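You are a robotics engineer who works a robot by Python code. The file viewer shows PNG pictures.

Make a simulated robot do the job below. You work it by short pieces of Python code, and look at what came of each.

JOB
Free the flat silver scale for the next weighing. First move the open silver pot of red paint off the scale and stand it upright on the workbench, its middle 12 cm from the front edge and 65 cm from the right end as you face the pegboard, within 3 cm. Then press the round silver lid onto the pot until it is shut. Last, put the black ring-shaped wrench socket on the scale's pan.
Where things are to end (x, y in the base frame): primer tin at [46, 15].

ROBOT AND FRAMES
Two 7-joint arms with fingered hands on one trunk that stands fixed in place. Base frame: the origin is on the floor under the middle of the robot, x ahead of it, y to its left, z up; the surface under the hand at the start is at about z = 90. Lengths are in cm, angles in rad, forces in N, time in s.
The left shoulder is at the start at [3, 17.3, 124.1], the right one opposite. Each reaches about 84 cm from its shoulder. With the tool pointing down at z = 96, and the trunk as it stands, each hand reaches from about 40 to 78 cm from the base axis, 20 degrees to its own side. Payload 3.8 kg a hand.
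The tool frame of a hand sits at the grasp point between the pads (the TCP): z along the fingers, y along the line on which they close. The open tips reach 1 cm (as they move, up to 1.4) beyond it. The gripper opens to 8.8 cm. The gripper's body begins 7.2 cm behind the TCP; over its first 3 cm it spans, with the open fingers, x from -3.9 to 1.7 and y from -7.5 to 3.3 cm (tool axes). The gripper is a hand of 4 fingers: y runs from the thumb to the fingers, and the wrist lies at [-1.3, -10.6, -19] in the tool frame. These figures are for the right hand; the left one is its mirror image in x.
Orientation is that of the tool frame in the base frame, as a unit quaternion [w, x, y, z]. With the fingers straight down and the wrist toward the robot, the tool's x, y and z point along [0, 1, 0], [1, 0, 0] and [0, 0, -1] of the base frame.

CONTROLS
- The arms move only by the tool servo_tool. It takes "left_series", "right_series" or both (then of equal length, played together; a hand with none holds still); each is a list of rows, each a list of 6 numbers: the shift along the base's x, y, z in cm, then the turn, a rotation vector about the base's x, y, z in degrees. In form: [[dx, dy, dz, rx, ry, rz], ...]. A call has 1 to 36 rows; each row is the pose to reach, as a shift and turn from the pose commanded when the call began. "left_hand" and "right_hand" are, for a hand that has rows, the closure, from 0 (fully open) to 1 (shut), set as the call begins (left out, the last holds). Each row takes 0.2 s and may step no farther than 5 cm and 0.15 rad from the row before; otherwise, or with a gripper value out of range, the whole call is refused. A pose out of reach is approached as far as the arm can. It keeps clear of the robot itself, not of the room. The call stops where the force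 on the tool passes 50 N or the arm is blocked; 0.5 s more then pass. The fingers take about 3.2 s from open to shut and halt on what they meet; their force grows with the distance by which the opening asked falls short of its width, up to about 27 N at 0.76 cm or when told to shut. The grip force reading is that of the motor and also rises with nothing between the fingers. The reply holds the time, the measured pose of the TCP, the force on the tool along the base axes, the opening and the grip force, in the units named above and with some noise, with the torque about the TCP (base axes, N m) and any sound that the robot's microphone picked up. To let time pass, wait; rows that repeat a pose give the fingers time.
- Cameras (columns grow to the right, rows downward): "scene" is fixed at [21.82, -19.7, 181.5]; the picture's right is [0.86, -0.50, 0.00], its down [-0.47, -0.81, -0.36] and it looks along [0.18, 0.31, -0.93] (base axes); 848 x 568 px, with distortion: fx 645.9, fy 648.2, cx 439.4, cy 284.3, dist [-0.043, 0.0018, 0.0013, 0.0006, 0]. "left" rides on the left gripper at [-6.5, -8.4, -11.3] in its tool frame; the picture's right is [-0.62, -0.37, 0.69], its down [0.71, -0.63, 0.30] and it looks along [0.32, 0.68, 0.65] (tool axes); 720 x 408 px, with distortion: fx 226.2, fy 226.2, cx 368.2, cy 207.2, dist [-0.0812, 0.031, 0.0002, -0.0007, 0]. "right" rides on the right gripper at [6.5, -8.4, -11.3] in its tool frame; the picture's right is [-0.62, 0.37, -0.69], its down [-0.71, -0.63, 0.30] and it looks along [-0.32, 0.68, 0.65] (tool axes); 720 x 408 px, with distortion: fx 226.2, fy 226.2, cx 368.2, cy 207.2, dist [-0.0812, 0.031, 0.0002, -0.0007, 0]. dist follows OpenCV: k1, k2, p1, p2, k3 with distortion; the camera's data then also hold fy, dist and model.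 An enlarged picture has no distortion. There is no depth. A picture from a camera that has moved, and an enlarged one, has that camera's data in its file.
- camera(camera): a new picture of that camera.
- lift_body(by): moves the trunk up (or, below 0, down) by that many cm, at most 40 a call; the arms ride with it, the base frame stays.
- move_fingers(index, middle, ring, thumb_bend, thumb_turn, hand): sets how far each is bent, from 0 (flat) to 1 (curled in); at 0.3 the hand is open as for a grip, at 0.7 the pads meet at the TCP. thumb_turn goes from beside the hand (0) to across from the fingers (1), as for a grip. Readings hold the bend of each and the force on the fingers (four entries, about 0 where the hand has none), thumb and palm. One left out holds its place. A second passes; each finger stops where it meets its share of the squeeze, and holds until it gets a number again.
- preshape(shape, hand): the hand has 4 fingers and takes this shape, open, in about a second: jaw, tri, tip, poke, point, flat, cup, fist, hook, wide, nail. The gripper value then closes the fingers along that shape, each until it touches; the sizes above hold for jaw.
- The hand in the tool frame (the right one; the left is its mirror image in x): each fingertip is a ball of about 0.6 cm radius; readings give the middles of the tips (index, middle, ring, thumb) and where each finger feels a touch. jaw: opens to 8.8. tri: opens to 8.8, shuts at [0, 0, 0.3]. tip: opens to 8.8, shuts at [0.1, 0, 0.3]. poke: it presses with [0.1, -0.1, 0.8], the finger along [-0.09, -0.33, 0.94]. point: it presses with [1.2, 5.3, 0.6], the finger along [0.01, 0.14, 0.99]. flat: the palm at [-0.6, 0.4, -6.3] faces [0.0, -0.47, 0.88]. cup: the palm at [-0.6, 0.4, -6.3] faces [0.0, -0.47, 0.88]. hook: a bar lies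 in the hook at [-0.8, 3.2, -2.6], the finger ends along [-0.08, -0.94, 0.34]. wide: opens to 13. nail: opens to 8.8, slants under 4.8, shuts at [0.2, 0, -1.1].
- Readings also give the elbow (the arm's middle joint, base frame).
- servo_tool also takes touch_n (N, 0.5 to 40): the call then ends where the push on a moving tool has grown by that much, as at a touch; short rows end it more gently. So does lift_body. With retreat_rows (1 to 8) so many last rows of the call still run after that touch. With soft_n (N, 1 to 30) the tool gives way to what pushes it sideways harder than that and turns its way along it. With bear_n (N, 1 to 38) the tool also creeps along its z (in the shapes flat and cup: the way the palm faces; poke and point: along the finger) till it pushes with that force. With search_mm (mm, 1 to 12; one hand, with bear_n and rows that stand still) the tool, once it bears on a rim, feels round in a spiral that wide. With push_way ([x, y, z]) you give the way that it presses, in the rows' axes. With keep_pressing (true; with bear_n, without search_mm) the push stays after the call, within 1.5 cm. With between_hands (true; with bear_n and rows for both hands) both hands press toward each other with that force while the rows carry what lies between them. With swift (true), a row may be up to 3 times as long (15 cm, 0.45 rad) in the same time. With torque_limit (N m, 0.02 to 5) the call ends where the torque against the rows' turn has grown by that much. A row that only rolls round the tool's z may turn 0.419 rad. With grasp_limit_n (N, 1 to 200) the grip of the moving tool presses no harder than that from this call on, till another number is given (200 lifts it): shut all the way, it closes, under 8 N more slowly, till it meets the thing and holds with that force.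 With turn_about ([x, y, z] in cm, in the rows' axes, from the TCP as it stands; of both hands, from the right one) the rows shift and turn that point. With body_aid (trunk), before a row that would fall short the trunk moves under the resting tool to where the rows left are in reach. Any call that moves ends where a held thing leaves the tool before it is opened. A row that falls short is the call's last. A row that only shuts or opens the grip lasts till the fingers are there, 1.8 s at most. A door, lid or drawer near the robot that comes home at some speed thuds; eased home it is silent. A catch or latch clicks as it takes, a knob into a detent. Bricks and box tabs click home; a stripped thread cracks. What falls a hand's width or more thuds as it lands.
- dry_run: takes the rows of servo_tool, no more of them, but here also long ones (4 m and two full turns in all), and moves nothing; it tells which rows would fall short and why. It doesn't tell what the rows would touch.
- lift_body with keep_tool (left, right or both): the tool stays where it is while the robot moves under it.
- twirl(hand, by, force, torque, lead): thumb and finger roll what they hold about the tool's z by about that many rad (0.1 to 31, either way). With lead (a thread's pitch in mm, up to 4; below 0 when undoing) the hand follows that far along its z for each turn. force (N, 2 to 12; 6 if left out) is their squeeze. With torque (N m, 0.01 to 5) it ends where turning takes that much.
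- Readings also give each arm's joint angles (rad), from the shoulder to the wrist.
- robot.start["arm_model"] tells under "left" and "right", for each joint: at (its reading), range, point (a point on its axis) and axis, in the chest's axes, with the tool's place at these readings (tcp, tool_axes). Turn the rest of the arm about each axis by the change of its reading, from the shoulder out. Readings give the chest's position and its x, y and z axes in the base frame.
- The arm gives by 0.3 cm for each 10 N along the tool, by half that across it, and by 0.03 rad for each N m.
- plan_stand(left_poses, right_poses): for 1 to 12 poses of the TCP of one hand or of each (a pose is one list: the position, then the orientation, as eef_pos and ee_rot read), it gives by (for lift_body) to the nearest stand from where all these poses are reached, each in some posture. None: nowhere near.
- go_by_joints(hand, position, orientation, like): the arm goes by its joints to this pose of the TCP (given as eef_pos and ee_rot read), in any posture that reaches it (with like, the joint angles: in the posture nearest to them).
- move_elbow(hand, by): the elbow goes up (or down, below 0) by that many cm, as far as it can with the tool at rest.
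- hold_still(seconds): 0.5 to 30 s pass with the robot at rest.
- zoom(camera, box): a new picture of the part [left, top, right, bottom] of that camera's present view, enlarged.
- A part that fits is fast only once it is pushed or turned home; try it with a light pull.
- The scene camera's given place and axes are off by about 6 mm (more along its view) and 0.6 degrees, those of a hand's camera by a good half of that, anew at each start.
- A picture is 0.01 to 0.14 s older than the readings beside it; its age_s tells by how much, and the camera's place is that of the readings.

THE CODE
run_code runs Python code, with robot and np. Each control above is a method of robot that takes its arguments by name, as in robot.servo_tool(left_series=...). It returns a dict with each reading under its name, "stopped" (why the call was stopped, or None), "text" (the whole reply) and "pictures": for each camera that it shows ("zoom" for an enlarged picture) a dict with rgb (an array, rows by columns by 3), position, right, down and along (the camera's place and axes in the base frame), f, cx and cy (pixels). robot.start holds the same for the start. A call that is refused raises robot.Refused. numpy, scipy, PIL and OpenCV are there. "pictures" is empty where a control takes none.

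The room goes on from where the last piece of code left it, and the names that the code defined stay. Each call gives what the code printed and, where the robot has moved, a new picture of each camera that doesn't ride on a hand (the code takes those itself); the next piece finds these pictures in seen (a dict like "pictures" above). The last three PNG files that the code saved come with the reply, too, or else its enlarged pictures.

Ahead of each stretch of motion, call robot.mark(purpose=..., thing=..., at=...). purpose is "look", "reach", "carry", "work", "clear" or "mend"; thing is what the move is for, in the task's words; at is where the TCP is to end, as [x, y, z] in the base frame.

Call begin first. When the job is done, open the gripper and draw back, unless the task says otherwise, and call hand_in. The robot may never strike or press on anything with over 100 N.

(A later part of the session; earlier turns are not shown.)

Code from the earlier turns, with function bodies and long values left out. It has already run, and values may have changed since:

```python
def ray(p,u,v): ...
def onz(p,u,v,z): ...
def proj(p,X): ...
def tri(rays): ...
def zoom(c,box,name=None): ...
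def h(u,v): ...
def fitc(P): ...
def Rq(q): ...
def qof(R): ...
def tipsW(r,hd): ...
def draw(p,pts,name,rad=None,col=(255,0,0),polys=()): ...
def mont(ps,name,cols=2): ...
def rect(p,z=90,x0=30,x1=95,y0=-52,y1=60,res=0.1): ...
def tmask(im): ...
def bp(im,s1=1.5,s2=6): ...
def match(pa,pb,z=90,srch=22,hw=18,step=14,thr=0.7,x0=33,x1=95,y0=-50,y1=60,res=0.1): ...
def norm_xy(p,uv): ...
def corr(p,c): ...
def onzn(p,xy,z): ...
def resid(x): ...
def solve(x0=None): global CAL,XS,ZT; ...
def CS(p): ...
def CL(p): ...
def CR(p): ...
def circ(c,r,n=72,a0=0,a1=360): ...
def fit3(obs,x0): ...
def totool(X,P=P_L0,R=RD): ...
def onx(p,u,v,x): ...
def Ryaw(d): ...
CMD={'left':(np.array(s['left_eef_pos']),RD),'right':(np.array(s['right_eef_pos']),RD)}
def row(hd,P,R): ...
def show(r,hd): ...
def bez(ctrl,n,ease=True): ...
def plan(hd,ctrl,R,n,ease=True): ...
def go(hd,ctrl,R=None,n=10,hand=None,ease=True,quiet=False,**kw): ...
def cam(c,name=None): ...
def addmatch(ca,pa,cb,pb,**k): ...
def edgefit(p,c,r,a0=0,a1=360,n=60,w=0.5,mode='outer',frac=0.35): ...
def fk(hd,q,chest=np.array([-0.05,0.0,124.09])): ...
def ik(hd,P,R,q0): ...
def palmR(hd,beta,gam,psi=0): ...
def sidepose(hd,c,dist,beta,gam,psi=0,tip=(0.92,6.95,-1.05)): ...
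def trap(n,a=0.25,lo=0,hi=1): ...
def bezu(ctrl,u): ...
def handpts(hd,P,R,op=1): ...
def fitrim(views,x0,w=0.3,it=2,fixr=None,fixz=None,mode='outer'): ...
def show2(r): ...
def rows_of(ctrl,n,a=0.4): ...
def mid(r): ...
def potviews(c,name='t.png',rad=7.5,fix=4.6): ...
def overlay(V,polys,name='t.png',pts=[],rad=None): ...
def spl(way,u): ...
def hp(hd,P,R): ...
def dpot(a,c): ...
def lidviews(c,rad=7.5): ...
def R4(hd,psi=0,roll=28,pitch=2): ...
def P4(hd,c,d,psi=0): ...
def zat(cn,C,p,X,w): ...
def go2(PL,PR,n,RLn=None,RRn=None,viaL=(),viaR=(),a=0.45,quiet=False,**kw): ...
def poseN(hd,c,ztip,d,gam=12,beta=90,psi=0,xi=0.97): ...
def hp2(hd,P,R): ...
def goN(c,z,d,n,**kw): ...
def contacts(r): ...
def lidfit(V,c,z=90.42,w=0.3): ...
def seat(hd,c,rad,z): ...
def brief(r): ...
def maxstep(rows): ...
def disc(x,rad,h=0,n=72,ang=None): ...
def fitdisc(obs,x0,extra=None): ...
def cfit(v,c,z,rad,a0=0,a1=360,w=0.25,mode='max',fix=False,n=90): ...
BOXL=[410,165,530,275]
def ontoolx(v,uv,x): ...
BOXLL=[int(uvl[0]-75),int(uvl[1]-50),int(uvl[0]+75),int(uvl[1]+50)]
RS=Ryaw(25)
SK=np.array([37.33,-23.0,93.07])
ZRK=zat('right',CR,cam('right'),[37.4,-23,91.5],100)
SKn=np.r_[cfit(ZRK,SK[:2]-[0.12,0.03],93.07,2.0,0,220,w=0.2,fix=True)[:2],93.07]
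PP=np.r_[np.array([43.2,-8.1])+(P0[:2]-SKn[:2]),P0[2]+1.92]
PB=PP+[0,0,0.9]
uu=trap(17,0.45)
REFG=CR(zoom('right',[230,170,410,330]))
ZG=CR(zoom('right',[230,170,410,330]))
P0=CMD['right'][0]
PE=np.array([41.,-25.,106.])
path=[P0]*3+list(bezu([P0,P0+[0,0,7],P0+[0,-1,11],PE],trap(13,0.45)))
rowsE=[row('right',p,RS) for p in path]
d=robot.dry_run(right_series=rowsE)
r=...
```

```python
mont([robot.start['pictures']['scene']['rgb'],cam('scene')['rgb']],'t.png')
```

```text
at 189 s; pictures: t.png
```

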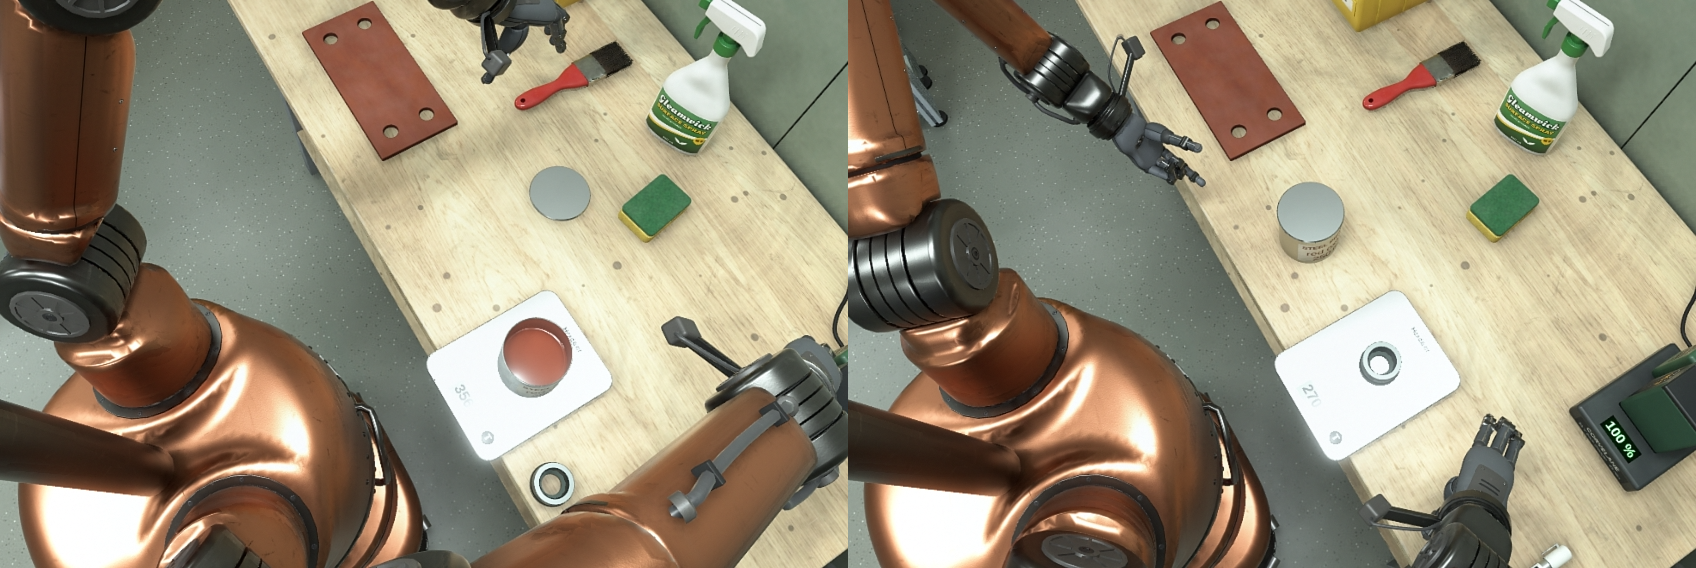

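Request:
hand_in()

```text
Handed in.
```

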